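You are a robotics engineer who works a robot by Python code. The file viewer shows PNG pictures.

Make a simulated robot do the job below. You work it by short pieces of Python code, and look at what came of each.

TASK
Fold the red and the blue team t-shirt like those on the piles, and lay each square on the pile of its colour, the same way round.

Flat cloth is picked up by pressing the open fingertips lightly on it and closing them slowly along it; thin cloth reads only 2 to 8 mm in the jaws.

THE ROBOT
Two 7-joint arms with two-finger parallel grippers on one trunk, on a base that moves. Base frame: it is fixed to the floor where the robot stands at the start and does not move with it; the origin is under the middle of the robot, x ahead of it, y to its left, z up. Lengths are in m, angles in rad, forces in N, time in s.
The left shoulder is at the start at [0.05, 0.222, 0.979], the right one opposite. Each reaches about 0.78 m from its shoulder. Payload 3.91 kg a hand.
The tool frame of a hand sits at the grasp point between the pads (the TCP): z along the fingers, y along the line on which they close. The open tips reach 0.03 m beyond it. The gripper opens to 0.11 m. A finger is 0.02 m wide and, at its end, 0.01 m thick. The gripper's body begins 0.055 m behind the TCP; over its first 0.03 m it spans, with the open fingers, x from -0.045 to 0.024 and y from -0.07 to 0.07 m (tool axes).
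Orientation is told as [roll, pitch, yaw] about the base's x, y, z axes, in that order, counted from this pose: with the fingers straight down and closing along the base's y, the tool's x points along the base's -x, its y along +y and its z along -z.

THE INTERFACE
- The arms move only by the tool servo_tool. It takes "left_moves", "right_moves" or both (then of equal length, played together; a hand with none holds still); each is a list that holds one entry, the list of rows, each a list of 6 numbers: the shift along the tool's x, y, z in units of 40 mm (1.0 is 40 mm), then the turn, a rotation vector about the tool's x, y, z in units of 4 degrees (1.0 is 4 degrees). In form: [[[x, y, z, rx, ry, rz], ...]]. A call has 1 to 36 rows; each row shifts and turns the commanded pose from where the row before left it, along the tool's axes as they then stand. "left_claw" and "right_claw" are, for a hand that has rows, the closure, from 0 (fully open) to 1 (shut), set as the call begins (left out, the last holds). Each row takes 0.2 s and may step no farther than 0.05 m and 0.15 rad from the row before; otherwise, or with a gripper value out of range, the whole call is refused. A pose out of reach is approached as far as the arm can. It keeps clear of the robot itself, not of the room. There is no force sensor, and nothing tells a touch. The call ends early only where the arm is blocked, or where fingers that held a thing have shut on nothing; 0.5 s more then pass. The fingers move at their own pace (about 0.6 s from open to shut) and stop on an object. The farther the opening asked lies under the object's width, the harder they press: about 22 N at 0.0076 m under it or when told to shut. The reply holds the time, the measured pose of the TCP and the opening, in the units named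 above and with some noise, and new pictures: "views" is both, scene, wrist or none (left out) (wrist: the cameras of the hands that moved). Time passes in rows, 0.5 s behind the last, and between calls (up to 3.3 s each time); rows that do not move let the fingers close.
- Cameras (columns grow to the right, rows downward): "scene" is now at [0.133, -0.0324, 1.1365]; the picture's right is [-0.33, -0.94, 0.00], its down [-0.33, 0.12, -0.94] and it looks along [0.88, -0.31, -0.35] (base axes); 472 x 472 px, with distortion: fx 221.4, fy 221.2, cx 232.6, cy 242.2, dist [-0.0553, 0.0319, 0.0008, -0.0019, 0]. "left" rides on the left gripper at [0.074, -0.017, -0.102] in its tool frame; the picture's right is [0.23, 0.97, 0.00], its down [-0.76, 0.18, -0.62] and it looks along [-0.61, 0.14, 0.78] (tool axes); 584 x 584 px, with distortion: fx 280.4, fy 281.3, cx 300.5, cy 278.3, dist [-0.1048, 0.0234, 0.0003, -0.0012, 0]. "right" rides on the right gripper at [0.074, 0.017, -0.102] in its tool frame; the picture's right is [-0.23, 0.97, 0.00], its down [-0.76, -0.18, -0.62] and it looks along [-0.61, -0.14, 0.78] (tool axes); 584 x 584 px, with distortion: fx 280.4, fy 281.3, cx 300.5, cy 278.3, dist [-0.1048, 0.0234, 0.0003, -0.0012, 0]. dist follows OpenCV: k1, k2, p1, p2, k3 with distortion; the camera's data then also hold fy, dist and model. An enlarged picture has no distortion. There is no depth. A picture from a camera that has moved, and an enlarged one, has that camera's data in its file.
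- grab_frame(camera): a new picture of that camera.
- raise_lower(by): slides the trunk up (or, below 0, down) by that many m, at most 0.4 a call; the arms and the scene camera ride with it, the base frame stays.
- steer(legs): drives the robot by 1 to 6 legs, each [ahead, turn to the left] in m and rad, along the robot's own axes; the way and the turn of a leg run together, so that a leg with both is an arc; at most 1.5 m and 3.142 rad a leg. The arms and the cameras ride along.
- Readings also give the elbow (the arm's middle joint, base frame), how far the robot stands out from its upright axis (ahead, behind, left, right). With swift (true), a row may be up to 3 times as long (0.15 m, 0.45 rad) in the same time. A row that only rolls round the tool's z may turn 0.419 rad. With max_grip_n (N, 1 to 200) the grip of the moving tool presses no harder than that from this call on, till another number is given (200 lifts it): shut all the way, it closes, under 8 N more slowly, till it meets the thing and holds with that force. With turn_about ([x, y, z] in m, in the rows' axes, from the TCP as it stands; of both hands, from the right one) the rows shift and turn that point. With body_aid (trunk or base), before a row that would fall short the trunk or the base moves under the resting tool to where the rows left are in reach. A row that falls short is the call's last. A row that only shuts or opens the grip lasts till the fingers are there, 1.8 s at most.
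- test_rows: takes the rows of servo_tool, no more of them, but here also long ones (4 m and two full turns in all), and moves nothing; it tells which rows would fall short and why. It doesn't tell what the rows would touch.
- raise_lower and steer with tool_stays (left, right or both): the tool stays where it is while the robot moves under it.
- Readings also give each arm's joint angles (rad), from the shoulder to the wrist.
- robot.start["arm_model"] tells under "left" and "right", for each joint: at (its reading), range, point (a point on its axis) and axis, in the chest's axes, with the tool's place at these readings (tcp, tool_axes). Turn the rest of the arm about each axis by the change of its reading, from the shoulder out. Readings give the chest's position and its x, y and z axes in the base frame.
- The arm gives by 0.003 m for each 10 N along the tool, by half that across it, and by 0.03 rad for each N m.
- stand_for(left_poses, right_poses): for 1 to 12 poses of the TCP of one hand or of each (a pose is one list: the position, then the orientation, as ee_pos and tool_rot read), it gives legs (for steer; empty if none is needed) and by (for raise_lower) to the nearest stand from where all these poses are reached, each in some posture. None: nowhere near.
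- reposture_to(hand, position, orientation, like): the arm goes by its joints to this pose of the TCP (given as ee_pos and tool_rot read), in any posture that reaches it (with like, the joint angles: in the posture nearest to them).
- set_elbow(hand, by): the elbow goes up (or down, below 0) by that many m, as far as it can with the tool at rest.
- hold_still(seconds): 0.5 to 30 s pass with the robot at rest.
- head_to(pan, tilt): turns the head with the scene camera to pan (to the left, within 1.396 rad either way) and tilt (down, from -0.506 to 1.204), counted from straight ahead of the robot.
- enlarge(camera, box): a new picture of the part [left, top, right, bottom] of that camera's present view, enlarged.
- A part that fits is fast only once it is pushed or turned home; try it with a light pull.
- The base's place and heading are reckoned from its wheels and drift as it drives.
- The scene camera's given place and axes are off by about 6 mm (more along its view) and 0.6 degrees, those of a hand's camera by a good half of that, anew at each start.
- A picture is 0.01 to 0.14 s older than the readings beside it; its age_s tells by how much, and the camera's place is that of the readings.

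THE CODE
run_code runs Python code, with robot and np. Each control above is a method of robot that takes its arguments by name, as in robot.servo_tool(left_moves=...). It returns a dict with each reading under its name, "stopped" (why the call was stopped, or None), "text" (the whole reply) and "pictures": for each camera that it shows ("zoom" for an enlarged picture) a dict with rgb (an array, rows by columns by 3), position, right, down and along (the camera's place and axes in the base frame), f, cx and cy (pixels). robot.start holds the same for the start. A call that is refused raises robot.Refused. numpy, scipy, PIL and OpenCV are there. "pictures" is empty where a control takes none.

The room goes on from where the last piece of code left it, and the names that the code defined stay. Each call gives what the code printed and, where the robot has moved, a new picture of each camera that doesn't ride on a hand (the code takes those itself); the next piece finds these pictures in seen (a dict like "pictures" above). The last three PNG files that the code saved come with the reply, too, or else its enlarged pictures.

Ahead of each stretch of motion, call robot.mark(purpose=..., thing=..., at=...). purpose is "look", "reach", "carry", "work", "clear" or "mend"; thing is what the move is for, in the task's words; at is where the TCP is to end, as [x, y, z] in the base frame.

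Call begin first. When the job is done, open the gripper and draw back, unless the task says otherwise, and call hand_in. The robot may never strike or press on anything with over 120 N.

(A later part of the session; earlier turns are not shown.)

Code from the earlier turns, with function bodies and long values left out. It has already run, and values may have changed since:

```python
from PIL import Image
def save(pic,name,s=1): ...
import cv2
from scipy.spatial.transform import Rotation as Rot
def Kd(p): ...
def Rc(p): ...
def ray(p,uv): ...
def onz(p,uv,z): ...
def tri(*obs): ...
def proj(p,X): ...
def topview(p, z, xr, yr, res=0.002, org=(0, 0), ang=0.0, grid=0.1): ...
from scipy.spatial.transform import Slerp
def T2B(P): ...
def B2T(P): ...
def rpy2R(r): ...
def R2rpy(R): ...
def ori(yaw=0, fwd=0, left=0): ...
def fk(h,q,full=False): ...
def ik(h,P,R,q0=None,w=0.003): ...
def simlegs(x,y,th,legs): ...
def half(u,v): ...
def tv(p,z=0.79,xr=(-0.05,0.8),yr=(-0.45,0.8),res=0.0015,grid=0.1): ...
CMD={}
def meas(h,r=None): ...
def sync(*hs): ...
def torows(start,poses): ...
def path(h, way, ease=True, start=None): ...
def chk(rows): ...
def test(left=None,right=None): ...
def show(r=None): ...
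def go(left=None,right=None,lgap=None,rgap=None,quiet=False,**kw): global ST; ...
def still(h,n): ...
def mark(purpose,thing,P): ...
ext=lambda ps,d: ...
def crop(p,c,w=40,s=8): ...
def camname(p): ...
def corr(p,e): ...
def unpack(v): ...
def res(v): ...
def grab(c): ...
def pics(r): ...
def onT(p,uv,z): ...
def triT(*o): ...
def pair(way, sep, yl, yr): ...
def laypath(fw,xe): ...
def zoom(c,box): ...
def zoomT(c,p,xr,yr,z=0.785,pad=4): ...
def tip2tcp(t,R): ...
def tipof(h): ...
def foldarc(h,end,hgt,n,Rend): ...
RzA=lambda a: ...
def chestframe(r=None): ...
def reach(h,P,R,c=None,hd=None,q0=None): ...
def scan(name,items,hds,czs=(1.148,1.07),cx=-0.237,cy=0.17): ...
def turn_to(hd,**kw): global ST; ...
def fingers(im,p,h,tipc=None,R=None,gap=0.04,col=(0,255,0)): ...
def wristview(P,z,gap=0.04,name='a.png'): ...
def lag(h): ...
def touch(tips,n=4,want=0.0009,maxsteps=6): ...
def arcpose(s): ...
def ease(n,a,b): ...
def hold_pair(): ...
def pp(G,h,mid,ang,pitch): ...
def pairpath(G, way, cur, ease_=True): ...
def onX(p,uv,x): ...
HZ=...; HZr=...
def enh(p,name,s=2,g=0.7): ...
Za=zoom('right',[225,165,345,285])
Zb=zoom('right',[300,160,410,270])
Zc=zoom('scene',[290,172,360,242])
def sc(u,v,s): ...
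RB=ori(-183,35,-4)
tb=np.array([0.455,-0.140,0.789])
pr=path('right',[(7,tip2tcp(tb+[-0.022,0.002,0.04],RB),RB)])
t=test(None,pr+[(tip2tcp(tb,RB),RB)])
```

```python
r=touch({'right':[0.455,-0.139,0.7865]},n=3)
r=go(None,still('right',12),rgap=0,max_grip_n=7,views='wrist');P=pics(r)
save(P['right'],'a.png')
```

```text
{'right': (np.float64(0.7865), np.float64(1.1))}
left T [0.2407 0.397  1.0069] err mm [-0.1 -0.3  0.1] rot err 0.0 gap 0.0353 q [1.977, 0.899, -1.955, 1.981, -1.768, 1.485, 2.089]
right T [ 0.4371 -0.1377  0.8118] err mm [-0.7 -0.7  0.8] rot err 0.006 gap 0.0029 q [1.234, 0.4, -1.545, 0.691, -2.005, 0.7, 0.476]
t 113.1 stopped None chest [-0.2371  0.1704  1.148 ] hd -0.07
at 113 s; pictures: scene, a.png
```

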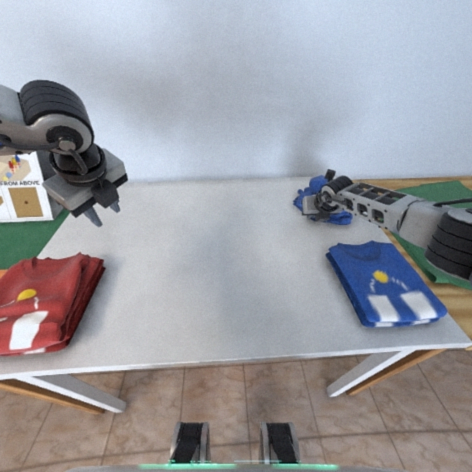

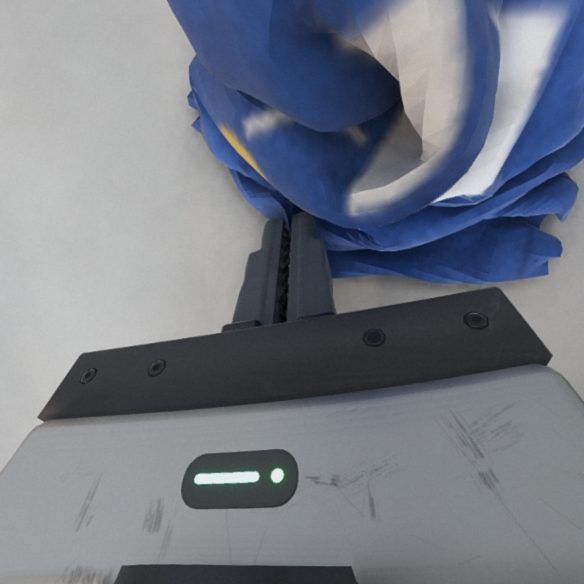

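```python
mark('work','blue team t-shirt',[0.36,0.07,1.30])
R1_=ori(-175,30,0);R2_=ori(-135,25,20);R3_=ori(-90,10,40)
pr=path('right',[(3,tip2tcp([0.44,-0.11,0.83],R1_),R1_),(8,tip2tcp([0.42,0.0,1.04],R2_),R2_),(10,tip2tcp([0.36,0.09,1.28],R3_),R3_)])
t=test(None,pr)
if 'every row' in t['text']:
    r=go(None,pr,max_grip_n=22,views='both');P=pics(r)
    Z=zoom('scene',[130,0,400,290]);enh(Z,'a.png',2)
    save(P['right'],'b.png')
```

```text
right 21 (np.float64(0.033), np.float64(0.091))
right hand would fall short: row 19, 20, 21 (row 19: the arm is stretched; short by 0.006 m and 0.017 rad; the last pose is in reach with the trunk moved by 0.05 m; with body_aid the robot looks for a place from which the rows are in reach)
at 113 s; pictures: scene
```

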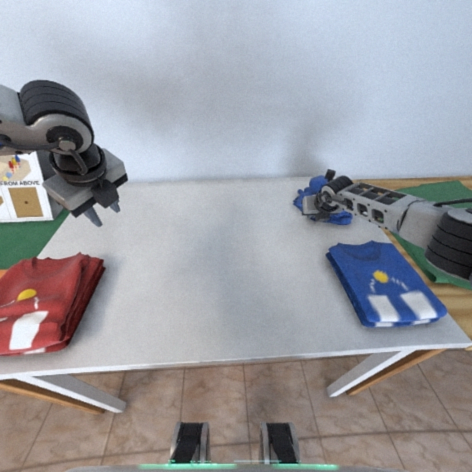

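```python
R3_=ori(-90,18,42)
pr=path('right',[(3,tip2tcp([0.44,-0.11,0.83],R1_),R1_),(8,tip2tcp([0.41,0.0,1.04],R2_),R2_),(10,tip2tcp([0.32,0.10,1.28],R3_),R3_)])
t=test(None,pr)
if 'every row' in t['text']:
    r=go(None,pr,max_grip_n=22,views='both');P=pics(r)
    Z=zoom('scene',[130,0,400,290]);enh(Z,'a.png',2)
    save(P['right'],'b.png')
```

```text
right 21 (np.float64(0.033), np.float64(0.091))
every row is in reach
left T [0.241  0.3968 1.0068] err mm [ 0.1 -0.4  0. ] rot err 0.0 gap 0.0353 q [1.977, 0.899, -1.955, 1.981, -1.768, 1.485, 2.089]
right T [0.3114 0.08   1.3011] err mm [-0.1 -0.3  0.1] rot err 0.007 gap 0.0026 q [1.911, 0.326, -1.063, 0.927, -1.264, 1.548, -0.841]
t 117.8 stopped None chest [-0.2368  0.1701  1.148 ] hd -0.07
at 118 s; pictures: scene, a.png, b.png
```

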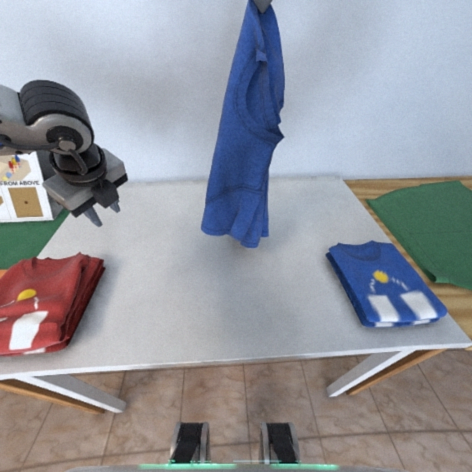

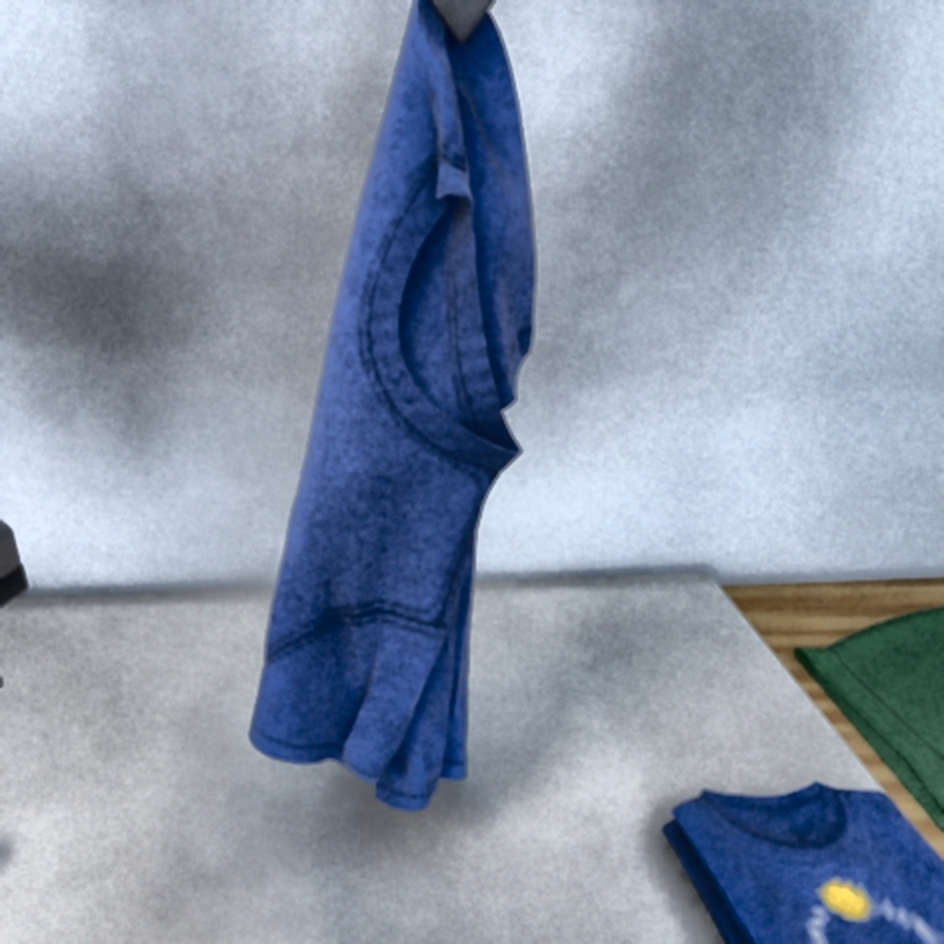

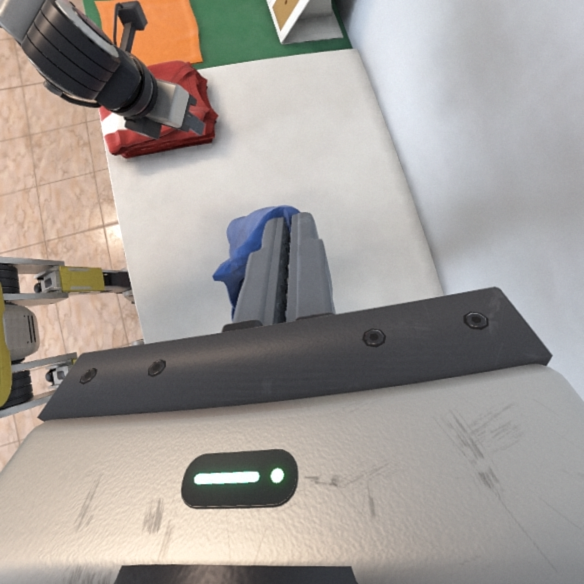

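```python
P={c:grab(c) for c in ('scene','left','right')}
Z=zoom('scene',[170,90,340,260]);enh(Z,'a.png',2)
Zr=zoom('right',[190,185,330,325]);enh(Zr,'b.png',1.6)
save(P['left'],'c.png')
show()
```

```text
left T [0.241  0.3968 1.0068] err mm [ 0.1 -0.4  0. ] rot err 0.0 gap 0.0353 q [1.977, 0.899, -1.955, 1.981, -1.768, 1.485, 2.089]
right T [0.3114 0.08   1.3011] err mm [-0.1 -0.3  0.1] rot err 0.007 gap 0.0026 q [1.911, 0.326, -1.063, 0.927, -1.264, 1.548, -0.841]
t 117.8 stopped None chest [-0.2368  0.1701  1.148 ] hd -0.07
at 121 s; pictures: a.png, b.png, c.png
```

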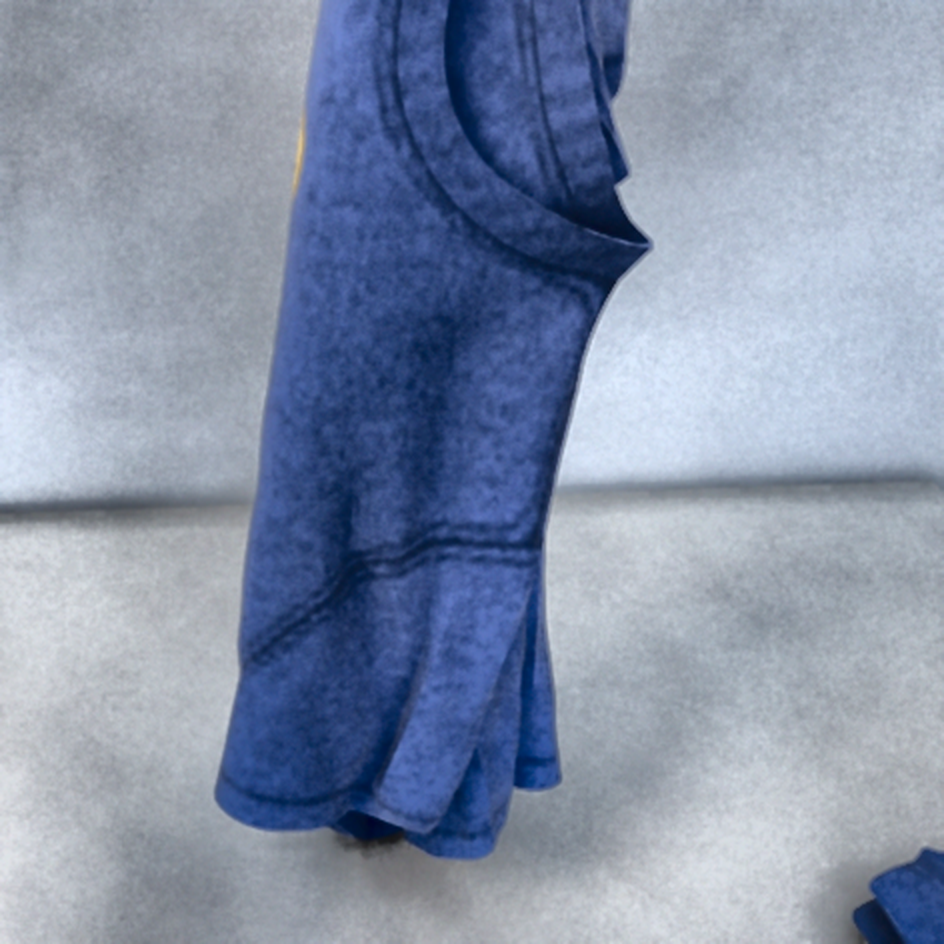

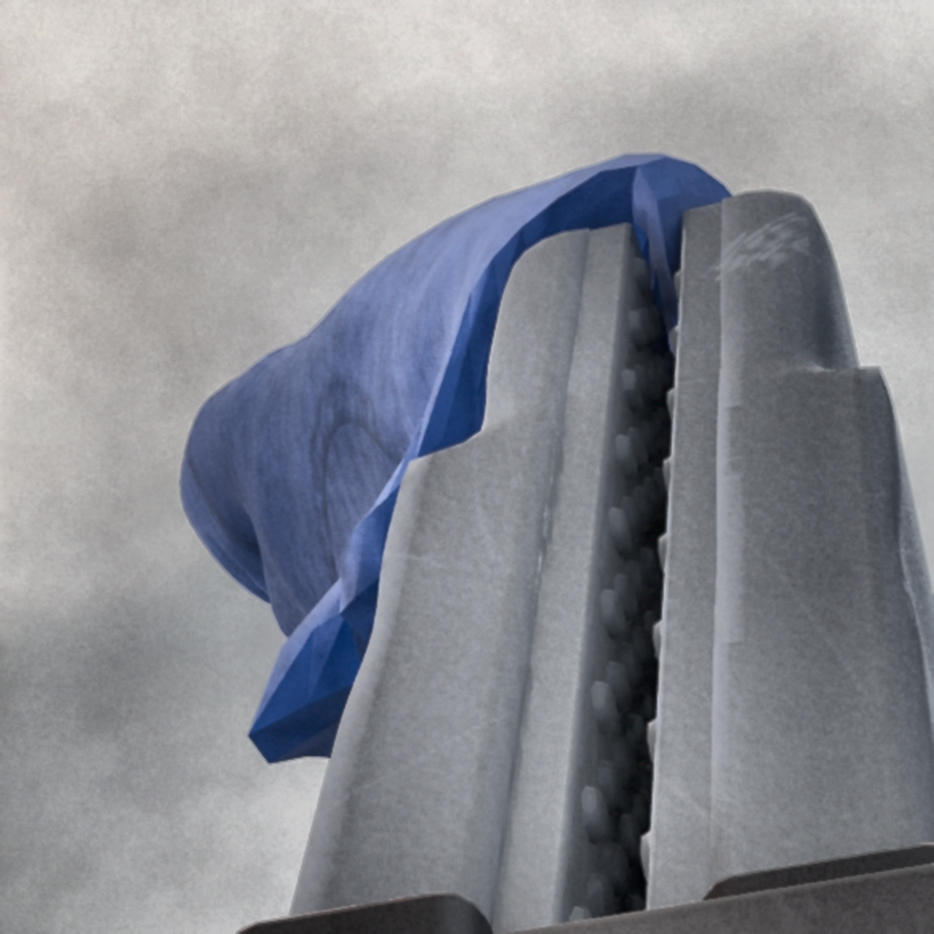

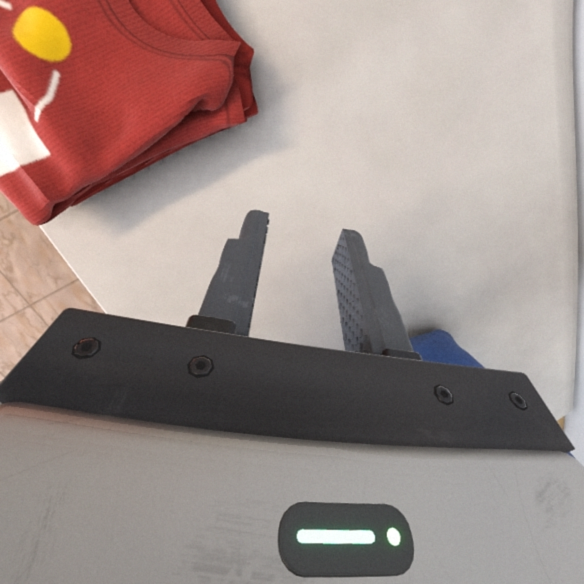

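```python
Zw=zoom('scene',[150,0,350,200])
for uv in [(250,735),(270,762)]:print(triT((Z,half(652,245)),(Zr,sc(*uv,1.6))))
print('fold',triT((Z,half(222,790)),(Zr,sc(182,480,1.6))))
for x in (0.26,0.28,0.30): print(x,onX(Z,half(542,555),x),onX(Z,half(652,245),x),onX(Z,half(430,545),x))
tb0=tipof('right');print(tb0)
def horiz(az,pitch=0,roll=0):
    # fingers along azimuth az, pitched down by pitch; camera on top
    return RzA(az)@ori(180,90-pitch)@Rot.from_euler('z',roll,degrees=True).as_matrix()
Rr=RzA(-100)@CMD['right'][1];Rm=RzA(-50)@CMD['right'][1];tb1=np.array([0.35,0.10,1.28])
pr=path('right',[(10,tip2tcp((tb0+tb1)/2,Rm),Rm),(10,tip2tcp(tb1,Rr),Rr)])
RLg=horiz(-38,15);tg=np.array([0.30,0.115,1.02]);tpre=tg-RLg[:,2]*0.11
pl=path('left',[(20,tip2tcp(tpre,RLg),RLg)])
t=test(pl+[(tip2tcp(tg,RLg),RLg)],pr+pr[-1:]);print(tpre)
```

```text
(array([0.2528, 0.0695, 1.1389]), [0.0207, 0.0207])
(array([0.2552, 0.0667, 1.1375]), [0.0187, 0.0187])
fold (array([0.2354, 0.1855, 0.9344]), [0.0073, 0.0073])
0.26 [0.26   0.0673 1.0249] [0.26   0.0457 1.1331] [0.26   0.1094 1.031 ]
0.28 [0.28   0.0623 1.0121] [0.28   0.0395 1.1259] [0.28   0.1065 1.0185]
0.3 [0.3    0.0572 0.9993] [0.3    0.0333 1.1188] [0.3    0.1037 1.006 ]
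[0.32 0.1  1.28]
left 21 (np.float64(0.11), np.float64(0.091))
right 21 (np.float64(0.003), np.float64(0.092))
left hand would fall short: row 21 (row 21: joint 5 at its end (1 is at the shoulder); short by 0.028 m and 0.0 rad; another posture of the arm reaches the last pose; with body_aid the robot looks for a place from which the rows are in reach)
[0.2163 0.1804 1.0485]
at 121 s; pictures: scene, 163_zoom.png
```

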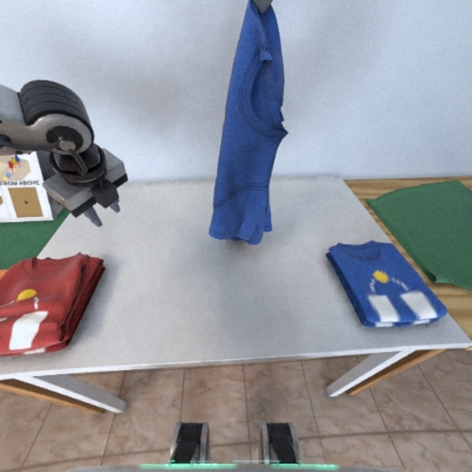

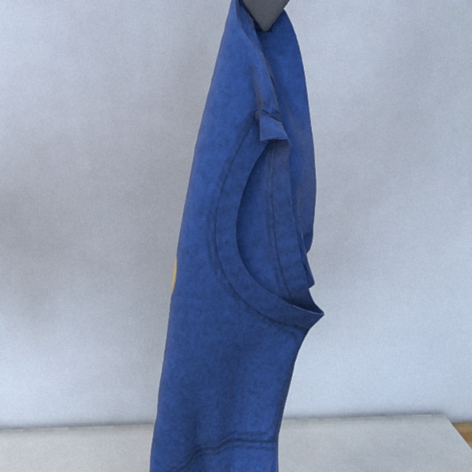

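```python
tb1=np.array([0.345,0.09,1.285])
Rm=RzA(-62)@CMD['right'][1];Rr=RzA(-124)@CMD['right'][1]
pr=path('right',[(10,tip2tcp((tb0+tb1)/2,Rm),Rm),(10,tip2tcp(tb1,Rr),Rr)])
for az,pt in ((-32,15),(-32,25),(-32,35)):
    RLg=horiz(az,pt);tg=np.array([0.36,0.145,1.035]);tpre=tg-RLg[:,2]*0.12
    pl=path('left',[(20,tip2tcp(tpre,RLg),RLg)])
    t=test(pl+[(tip2tcp(tg,RLg),RLg)],pr+pr[-1:]);print(az,pt,tpre,reach('left',tip2tcp(tg,RLg),RLg)[:2])
```

```text
left 21 (np.float64(0.12), np.float64(0.087))
right 21 (np.float64(0.004), np.float64(0.114))
right hand would fall short: row 19, 20, 21 (row 19: the arm is stretched; short by 0.005 m and 0.14 rad; no clear posture reaches the last pose from here; it does with the base 0.1 m ahead and 0.0 to the left; it does with the tool turned by [0.262, -0.297, 0.349] rad about the base axes; with body_aid the robot looks for a place from which the rows are in reach)
-32 15 [0.2617 0.2064 1.0661] (array([ 0.9677,  0.5229, -1.0057,  1.8695, -2.8423,  0.8648,  0.8   ]), np.float64(0.0010795076276766745))
left 21 (np.float64(0.12), np.float64(0.084))
right 21 (np.float64(0.004), np.float64(0.114))
right hand would fall short: row 19, 20, 21 (row 19: the arm is stretched; short by 0.005 m and 0.14 rad; no clear posture reaches the last pose from here; it does with the base 0.1 m ahead and 0.0 to the left; it does with the tool turned by [0.262, -0.297, 0.349] rad about the base axes; with body_aid the robot looks for a place from which the rows are in reach)
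-32 25 [0.2678 0.2026 1.0857] (array([ 1.8586,  0.5394, -1.9935,  1.8316, -2.66  ,  0.6776,  1.5444]), np.float64(3.6542510780746465e-05))
left 21 (np.float64(0.12), np.float64(0.081))
right 21 (np.float64(0.004), np.float64(0.114))
right hand would fall short: row 19, 20, 21 (row 19: the arm is stretched; short by 0.005 m and 0.14 rad; no clear posture reaches the last pose from here; it does with the base 0.1 m ahead and 0.0 to the left; it does with the tool turned by [0.262, -0.297, 0.349] rad about the base axes; with body_aid the robot looks for a place from which the rows are in reach)
-32 35 [0.2766 0.1971 1.1038] (array([ 1.9425,  0.4859, -2.0031,  1.746 , -2.2234,  0.6642,  1.2425]), np.float64(4.65359880240312e-05))
at 121 s; pictures: scene
```

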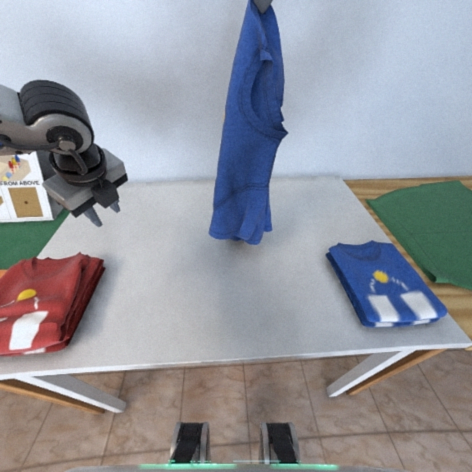

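```python
tb1=np.array([0.32,0.055,1.285])
Rm=RzA(-59)@CMD['right'][1];Rr=RzA(-118)@CMD['right'][1]
pr=path('right',[(10,tip2tcp((tb0+tb1)/2,Rm),Rm),(10,tip2tcp(tb1,Rr),Rr)])
RLg=horiz(-30,28);tg=np.array([0.33,0.11,1.035]);tpre=tg-RLg[:,2]*0.13+[0,0.01,-0.02]
pl=path('left',[(20,tip2tcp(tpre,RLg),RLg)])
t=test(pl+[(tip2tcp(tg,RLg),RLg)],pr+pr[-1:])
if 'every row' in t['text']:
    mark('reach','blue team t-shirt',tip2tcp(tg,RLg))
    r=go(pl,pr,lgap=0.06,views='both');P=pics(r)
    Z=zoom('scene',[130,20,380,270]);enh(Z,'a.png',2)
    save(P['left'],'b.png');save(P['right'],'c.png')
```

```text
left 21 (np.float64(0.127), np.float64(0.081))
right 21 (np.float64(0.002), np.float64(0.108))
every row is in reach
left T [0.2072 0.1902 1.0894] err mm [-0.4 -0.5 -0.7] rot err 0.008 gap 0.0602 q [2.054, 0.705, -1.937, 2.353, -2.494, 1.03, 1.607]
right T [0.3066 0.0705 1.3057] err mm [ 0.1 -1.2 -0.3] rot err 0.005 gap 0.0024 q [2.234, -0.136, -1.686, 0.703, -1.829, 1.939, 1.009]
t 125.2 stopped None chest [-0.2368  0.17    1.1485] hd -0.07
at 125 s; pictures: scene, a.png, b.png, c.png
```

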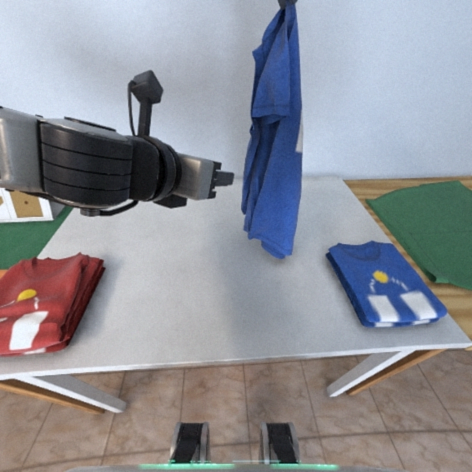

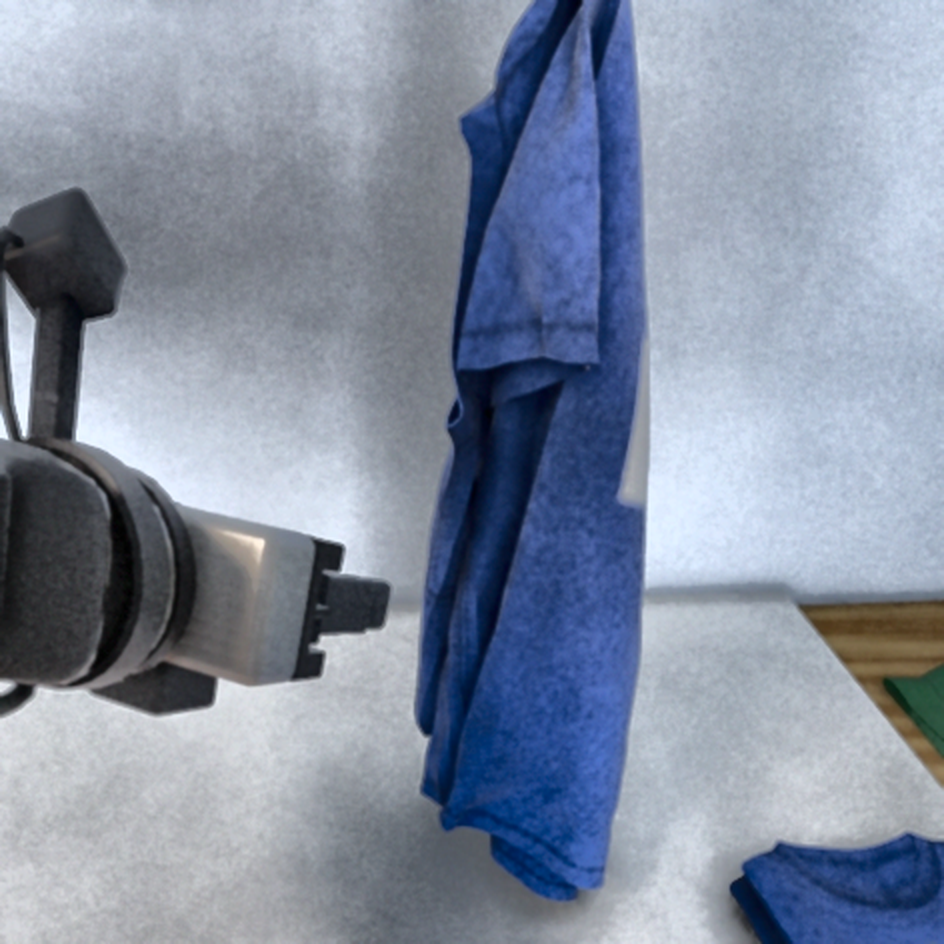

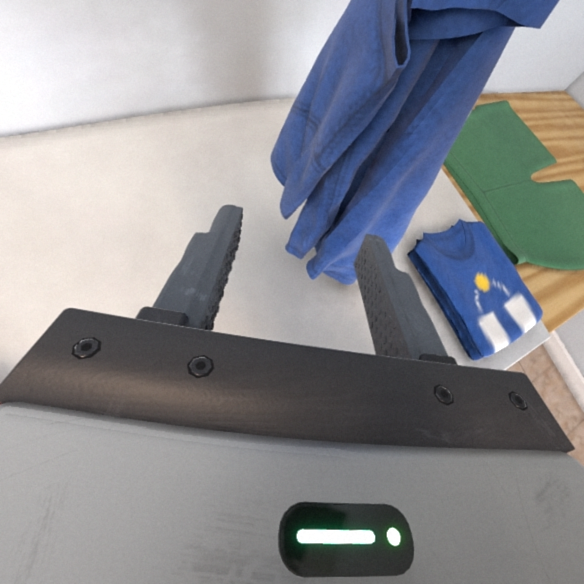

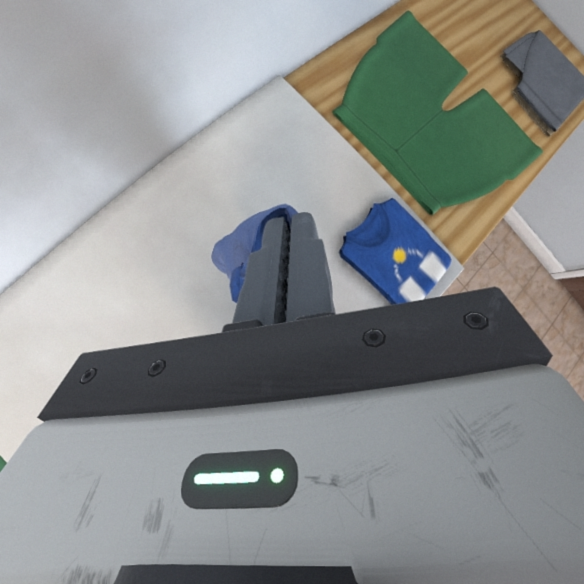

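```python
P={c:grab(c) for c in ('scene','left')}
Z=zoom('scene',[200,90,340,230]);enh(Z,'a.png',2)
Zl=zoom('left',[240,0,500,260]);enh(Zl,'b.png',1.6)
P2={c:grab(c) for c in ('scene','left')}
print(np.abs(P2['left']['rgb'].astype(int)-P['left']['rgb']).max(2).mean())
```

```text
5.72713865171702
at 127 s; pictures: a.png, b.png
```

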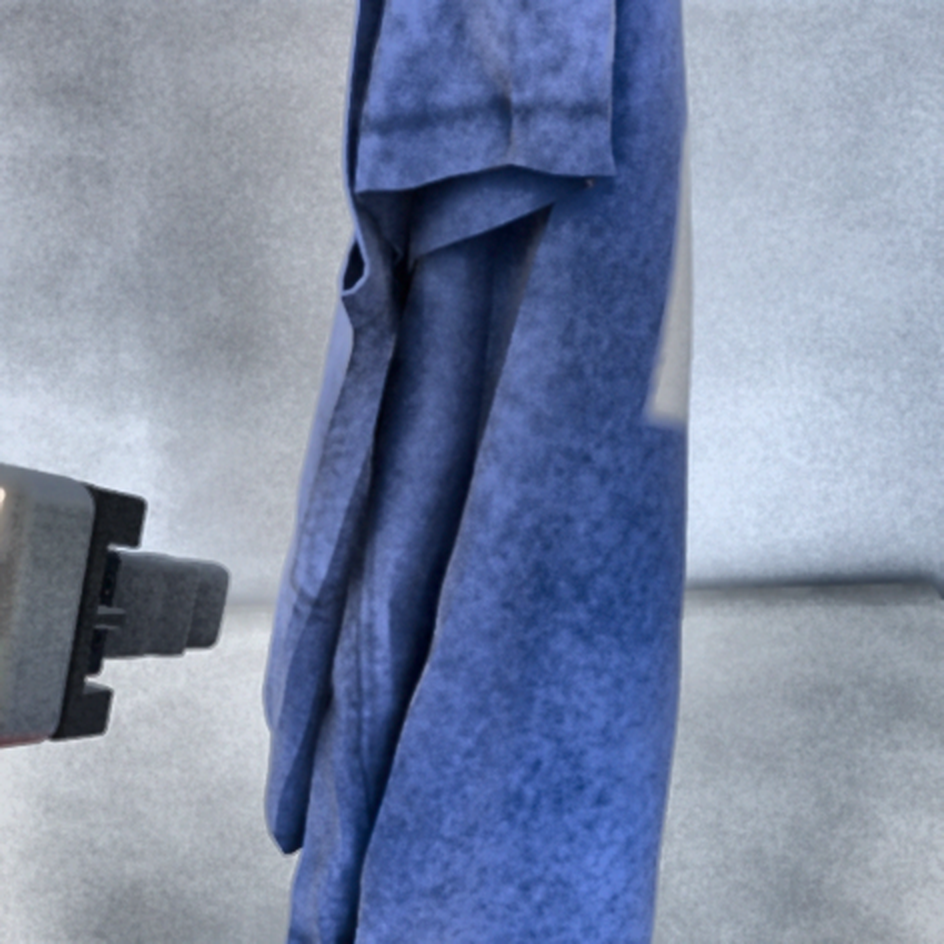

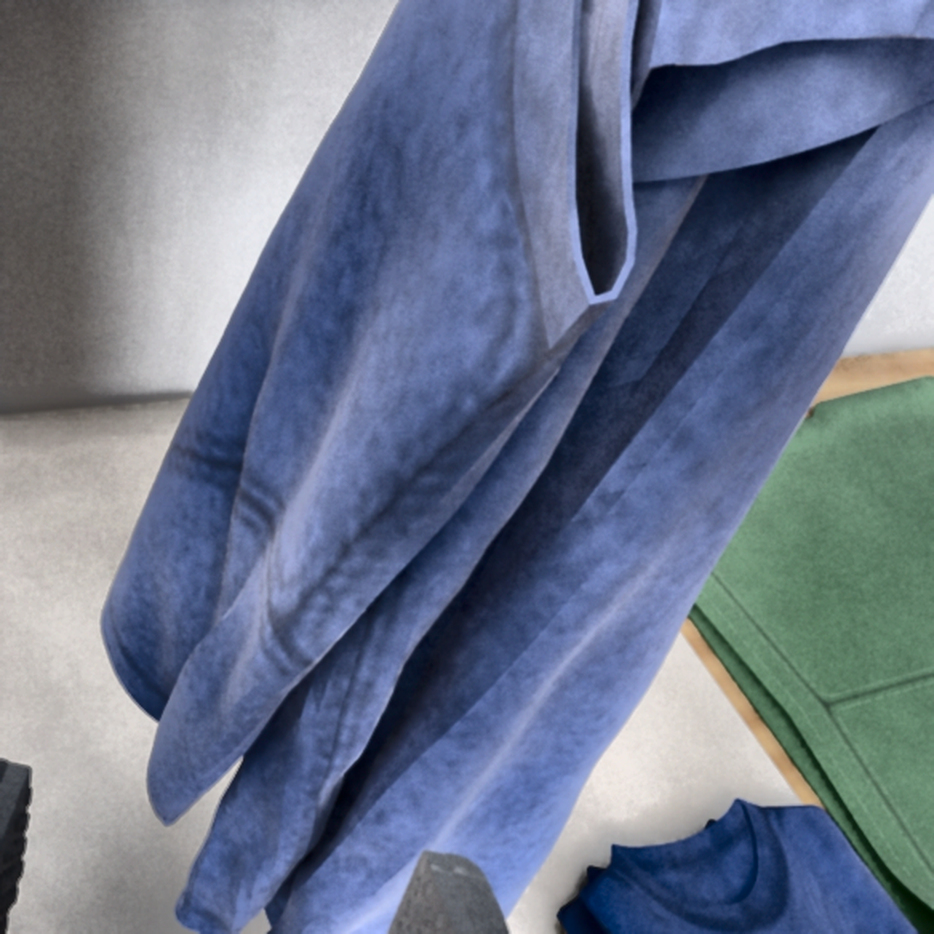

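```python
pts={'neck':((345,297),(600,298)),'shoulder':((303,607),(280,625)),'sleeve tip':((286,853),(166,824)),'cuff near':((358,192),(650,68)),'armpit':((412,260),(640,183)),'fold/armpit':((553,203),(878,128))}
Q={}
for k,(a,b) in pts.items():
    Q[k],e=triT((Z,half(*a)),(Zl,sc(*b,1.6)));print(k,Q[k],e)
# edge curves: intersect scene polyline rays with left-camera polyline rays
def curve(pa,A_,sa,pb,B_,sb):
    Bd=np.concatenate([np.linspace(B_[i],B_[i+1],30) for i in range(len(B_)-1)]);o=[]
    for a in A_:
        best=min((triT((pa,sc(*a,sa)),(pb,sc(*b,sb))) for b in Bd),key=lambda t:t[1][0]);o.append(np.r_[best[0],best[1][0]])
    return np.array(o)
print('seam\n',curve(Z,[(352,340),(340,420),(325,500),(310,580)],2,Zl,[(552,345),(470,420),(380,520),(280,625)],1.6))
print('right silhouette of shoulder\n',curve(Z,[(393,350),(372,460),(352,570),(325,700)],2,Zl,[(590,335),(500,455),(400,570),(300,680),(240,760)],1.6))
print('side seam\n',curve(Z,[(362,580),(365,680),(372,760)],2,Zl,[(385,620),(340,700),(325,790),(300,850)],1.6))
print('big fold\n',curve(Z,[(520,300),(475,470),(435,630),(390,770)],2,Zl,[(878,128),(700,360),(580,510),(470,690),(300,870)],1.6))
print(B2T(P['left']['position']),B2T(P['scene']['position']))
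```

```text
neck [0.2746 0.1059 1.1302] [0.0, 0.0]
shoulder [0.3201 0.1063 1.0171] [0.0027, 0.0027]
sleeve tip [0.3432 0.1085 0.8884] [0.0009, 0.0009]
cuff near [0.2895 0.1019 1.1499] [0.0005, 0.0005]
armpit [0.2962 0.085  1.1322] [0.0007, 0.0007]
fold/armpit [0.2875 0.0511 1.1458] [0.0014, 0.0014]
seam
 [[0.2832 0.1021 1.116  0.0001]
 [0.2948 0.1024 1.0893 0.0002]
 [0.3049 0.1044 1.0598 0.0002]
 [0.3171 0.1064 1.0262 0.0002]]
right silhouette of shoulder
 [[0.2871 0.0899 1.1117 0.0002]
 [0.2937 0.0925 1.0774 0.0001]
 [0.3048 0.0944 1.0362 0.0001]
 [0.3179 0.0989 0.9789 0.    ]]
side seam
 [[0.2983 0.092  1.0361 0.    ]
 [0.302  0.0878 0.997  0.0002]
 [0.2958 0.0843 0.968  0.0001]]
big fold
 [[0.2855 0.0567 1.1242 0.    ]
 [0.2866 0.0629 1.0765 0.0001]
 [0.2795 0.071  1.0283 0.0001]
 [0.2837 0.0798 0.9726 0.0004]]
[0.1709 0.2296 1.1988] [-0.1209  0.1636  1.2695]
at 127 s; pictures: none, as the robot has not moved
```

```python
RLg=horiz(-14,26);tg=np.array([0.318,0.106,1.08]);tpre=tg-RLg[:,2]*0.058
pl=path('left',[(6,tip2tcp(tpre,RLg),RLg)])
t=test(pl+[(tip2tcp(tg,RLg),RLg)],None)
if 'every row' in t['text']:
    r=go(pl,None,lgap=0.04,views='both');P=pics(r)
    im=P['left']['rgb'].copy()
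    for d in (0.03,0.058): fingers(im,P['left'],'left',tpre+RLg[:,2]*d,RLg,0.04)
    Image.fromarray(im[0:400,100:500]).resize((1000,1000),Image.LANCZOS).save('a.png')
    Z=zoom('scene',[200,70,340,210]);enh(Z,'b.png',2)
```

```text
left 7 (np.float64(0.058), np.float64(0.056))
every row is in reach
left T [0.2406 0.1244 1.1175] err mm [-0.7 -0.8 -1.1] rot err 0.005 gap 0.0403 q [2.059, 0.309, -1.841, 2.056, -2.356, 1.339, 1.791]
right T [0.3066 0.0708 1.3057] err mm [ 0.1 -0.9 -0.3] rot err 0.005 gap 0.0024 q [2.234, -0.138, -1.686, 0.702, -1.829, 1.939, 1.005]
t 128.6 stopped None chest [-0.2368  0.1701  1.1478] hd -0.07
at 129 s; pictures: scene, a.png, b.png
```

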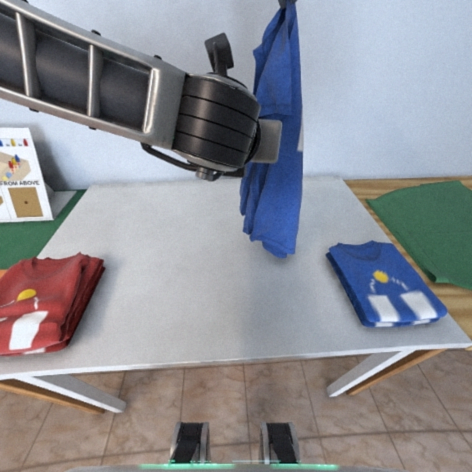

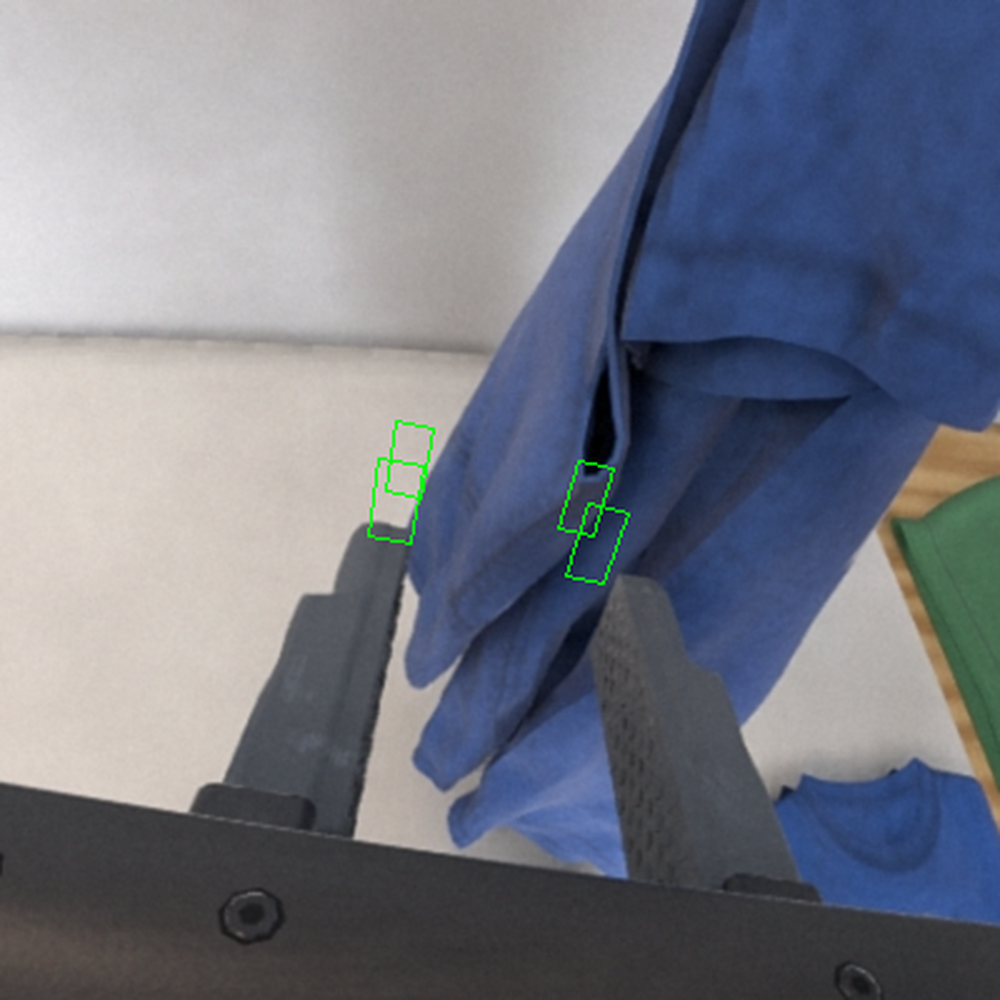

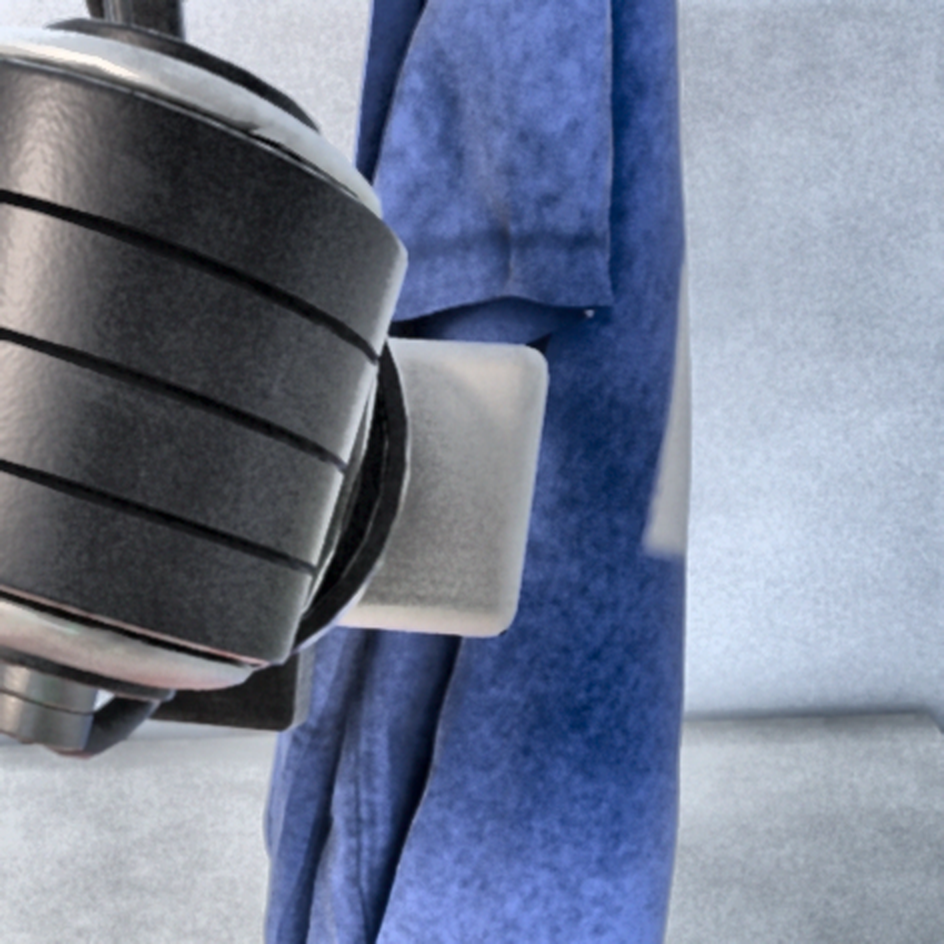

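```python
ax=RLg[:,2];side=np.array([np.sin(np.radians(14)),np.cos(np.radians(14)),0])
pl=path('left',[(3,tip2tcp(tpre+ax*0.036-side*0.002,RLg)),(3,tip2tcp(tpre+ax*0.064+side*0.012,RLg))])
r=go(pl,None,views='both');P=pics(r)
Zl=zoom('left',[170,40,450,320]);enh(Zl,'a.png',1.7)
```

```text
left T [0.3004 0.1227 1.0898] err mm [ 0.5 -0.2 -0.7] rot err 0.005 gap 0.0403 q [1.969, 0.298, -1.909, 1.866, -2.449, 1.183, 1.726]
right T [0.3067 0.0706 1.3058] err mm [ 0.1 -1.1 -0.2] rot err 0.005 gap 0.0024 q [2.236, -0.14, -1.686, 0.696, -1.829, 1.939, 1.004]
t 130.5 stopped None chest [-0.2368  0.1701  1.1472] hd -0.07
at 131 s; pictures: scene, a.png
```

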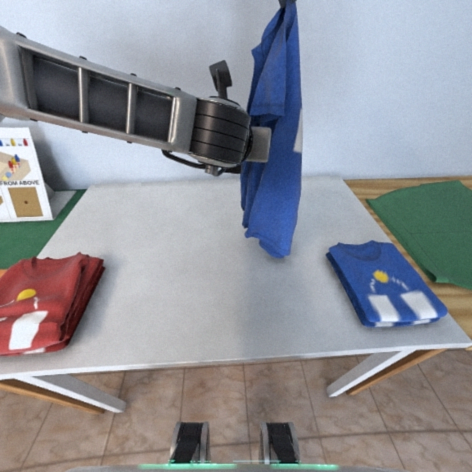

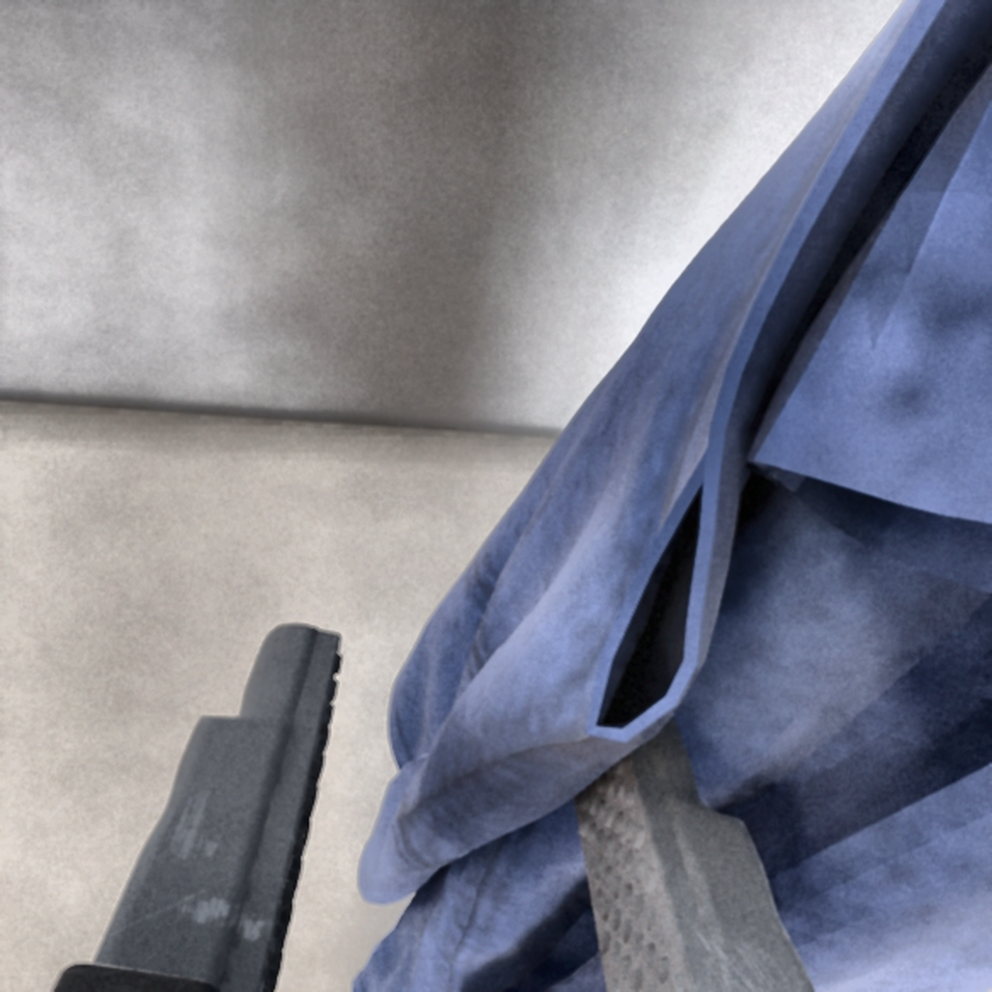

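```python
pl=path('left',[(3,CMD['left'][0]+ax*0.004)],ease=False)
r=go(pl+pl[-1:]*2,None,lgap=0,max_grip_n=22,views='both');P=pics(r)
Zl=zoom('left',[170,40,450,320]);enh(Zl,'a.png',1.7)
```

```text
left T [0.3032 0.1215 1.088 ] err mm [-0.2 -0.5 -0.8] rot err 0.004 gap 0.0024 q [1.962, 0.293, -1.911, 1.854, -2.454, 1.178, 1.724]
right T [0.3067 0.0706 1.3057] err mm [ 0.1 -1.1 -0.3] rot err 0.005 gap 0.0024 q [2.236, -0.14, -1.686, 0.696, -1.829, 1.939, 1.004]
t 133.3 stopped None chest [-0.2368  0.1701  1.1472] hd -0.07
at 134 s; pictures: scene, a.png
```

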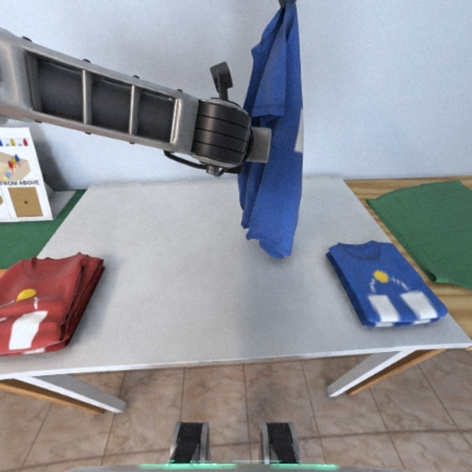

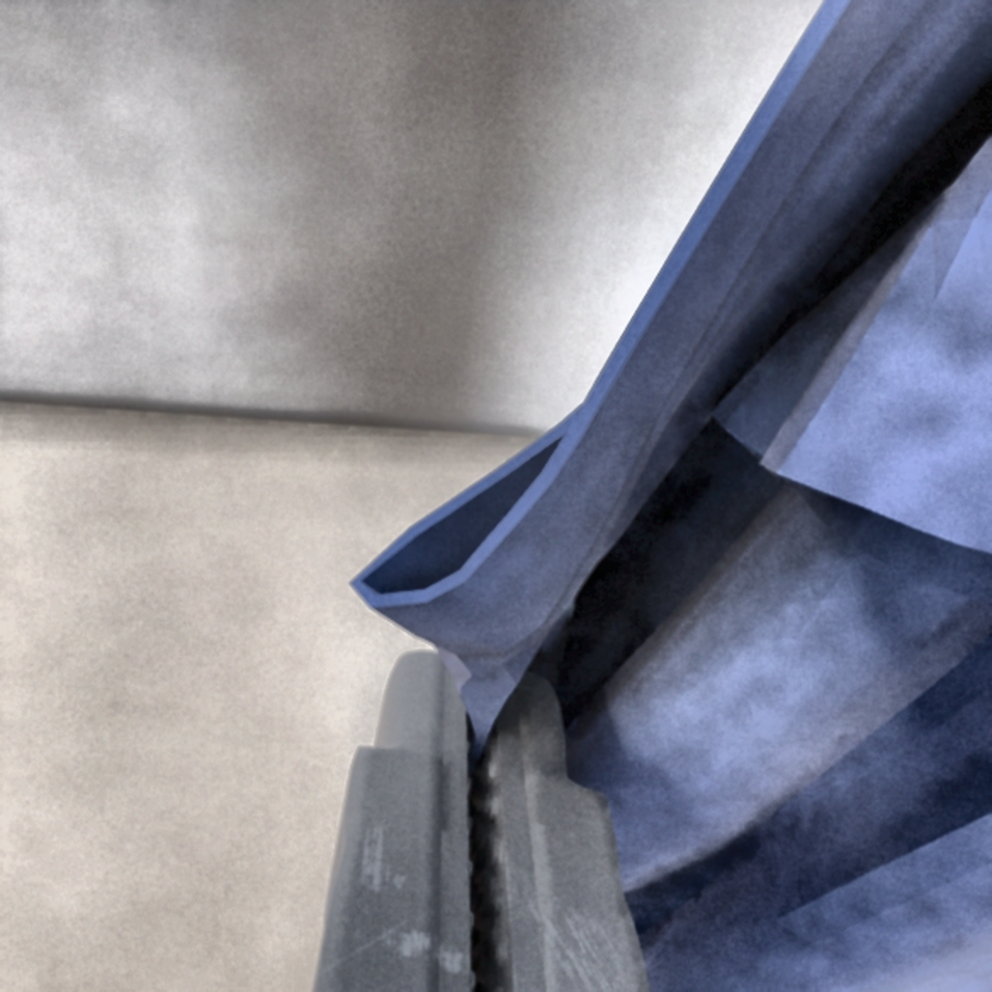

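```python
tl,tr=tipof('left'),tipof('right');print(tl,tr,np.linalg.norm(tl-tr))
RLe=ori(90,35,8);RRe=ori(-90,35,38)
n=24;ss=ease(n,0,1)
sL=Slerp([0,1],Rot.from_matrix([CMD['left'][1],RLe]));sR=Slerp([0,1],Rot.from_matrix([CMD['right'][1],RRe]))
d0=(tl-tr);a0_=np.arctan2(d0[1],-d0[2]);r0=np.hypot(d0[1],d0[2]);tre=np.array([0.33,0.07,1.28])
pl=[];pr=[]
for s in np.minimum(ss,1):
    a=a0_+(np.pi/2-a0_)*s;rad=r0+(0.212-r0)*s-0.012*np.sin(np.pi*s);t_r=tr+(tre-tr)*s
    t_l=t_r+[d0[0]*(1-s),rad*np.sin(a),-rad*np.cos(a)]
    Ra,Rb=sL(s).as_matrix(),sR(s).as_matrix();pl.append((tip2tcp(t_l,Ra),Ra));pr.append((tip2tcp(t_r,Rb),Rb))
t=test(pl,pr)
if 'every row' in t['text']:
    mark('work','blue team t-shirt',pl[-1][0])
    r=go(pl,pr,views='both');P=pics(r)
    save(P['scene'],'a.png',2)
    Image.fromarray(np.hstack([P['left']['rgb'],P['right']['rgb']])).save('c.png')
```

```text
[0.3296 0.1155 1.0756] [0.32  0.055 1.285] 0.2181528841439143
left 24 (np.float64(0.013), np.float64(0.069))
right 24 (np.float64(0.002), np.float64(0.085))
every row is in reach
left T [0.3125 0.2773 1.3041] err mm [-0.3 -0.7 -0.2] rot err 0.003 gap 0.0024 q [2.44, 0.34, -1.909, 1.203, -1.368, 1.559, -0.749]
right T [0.3144 0.0522 1.299 ] err mm [ 0.3 -0.5  0.4] rot err 0.006 gap 0.0024 q [1.96, 0.548, -1.251, 1.274, -1.321, 1.251, -0.785]
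t 139.0 stopped None chest [-0.2367  0.1701  1.1478] hd -0.07
at 139 s; pictures: scene, a.png, c.png
```

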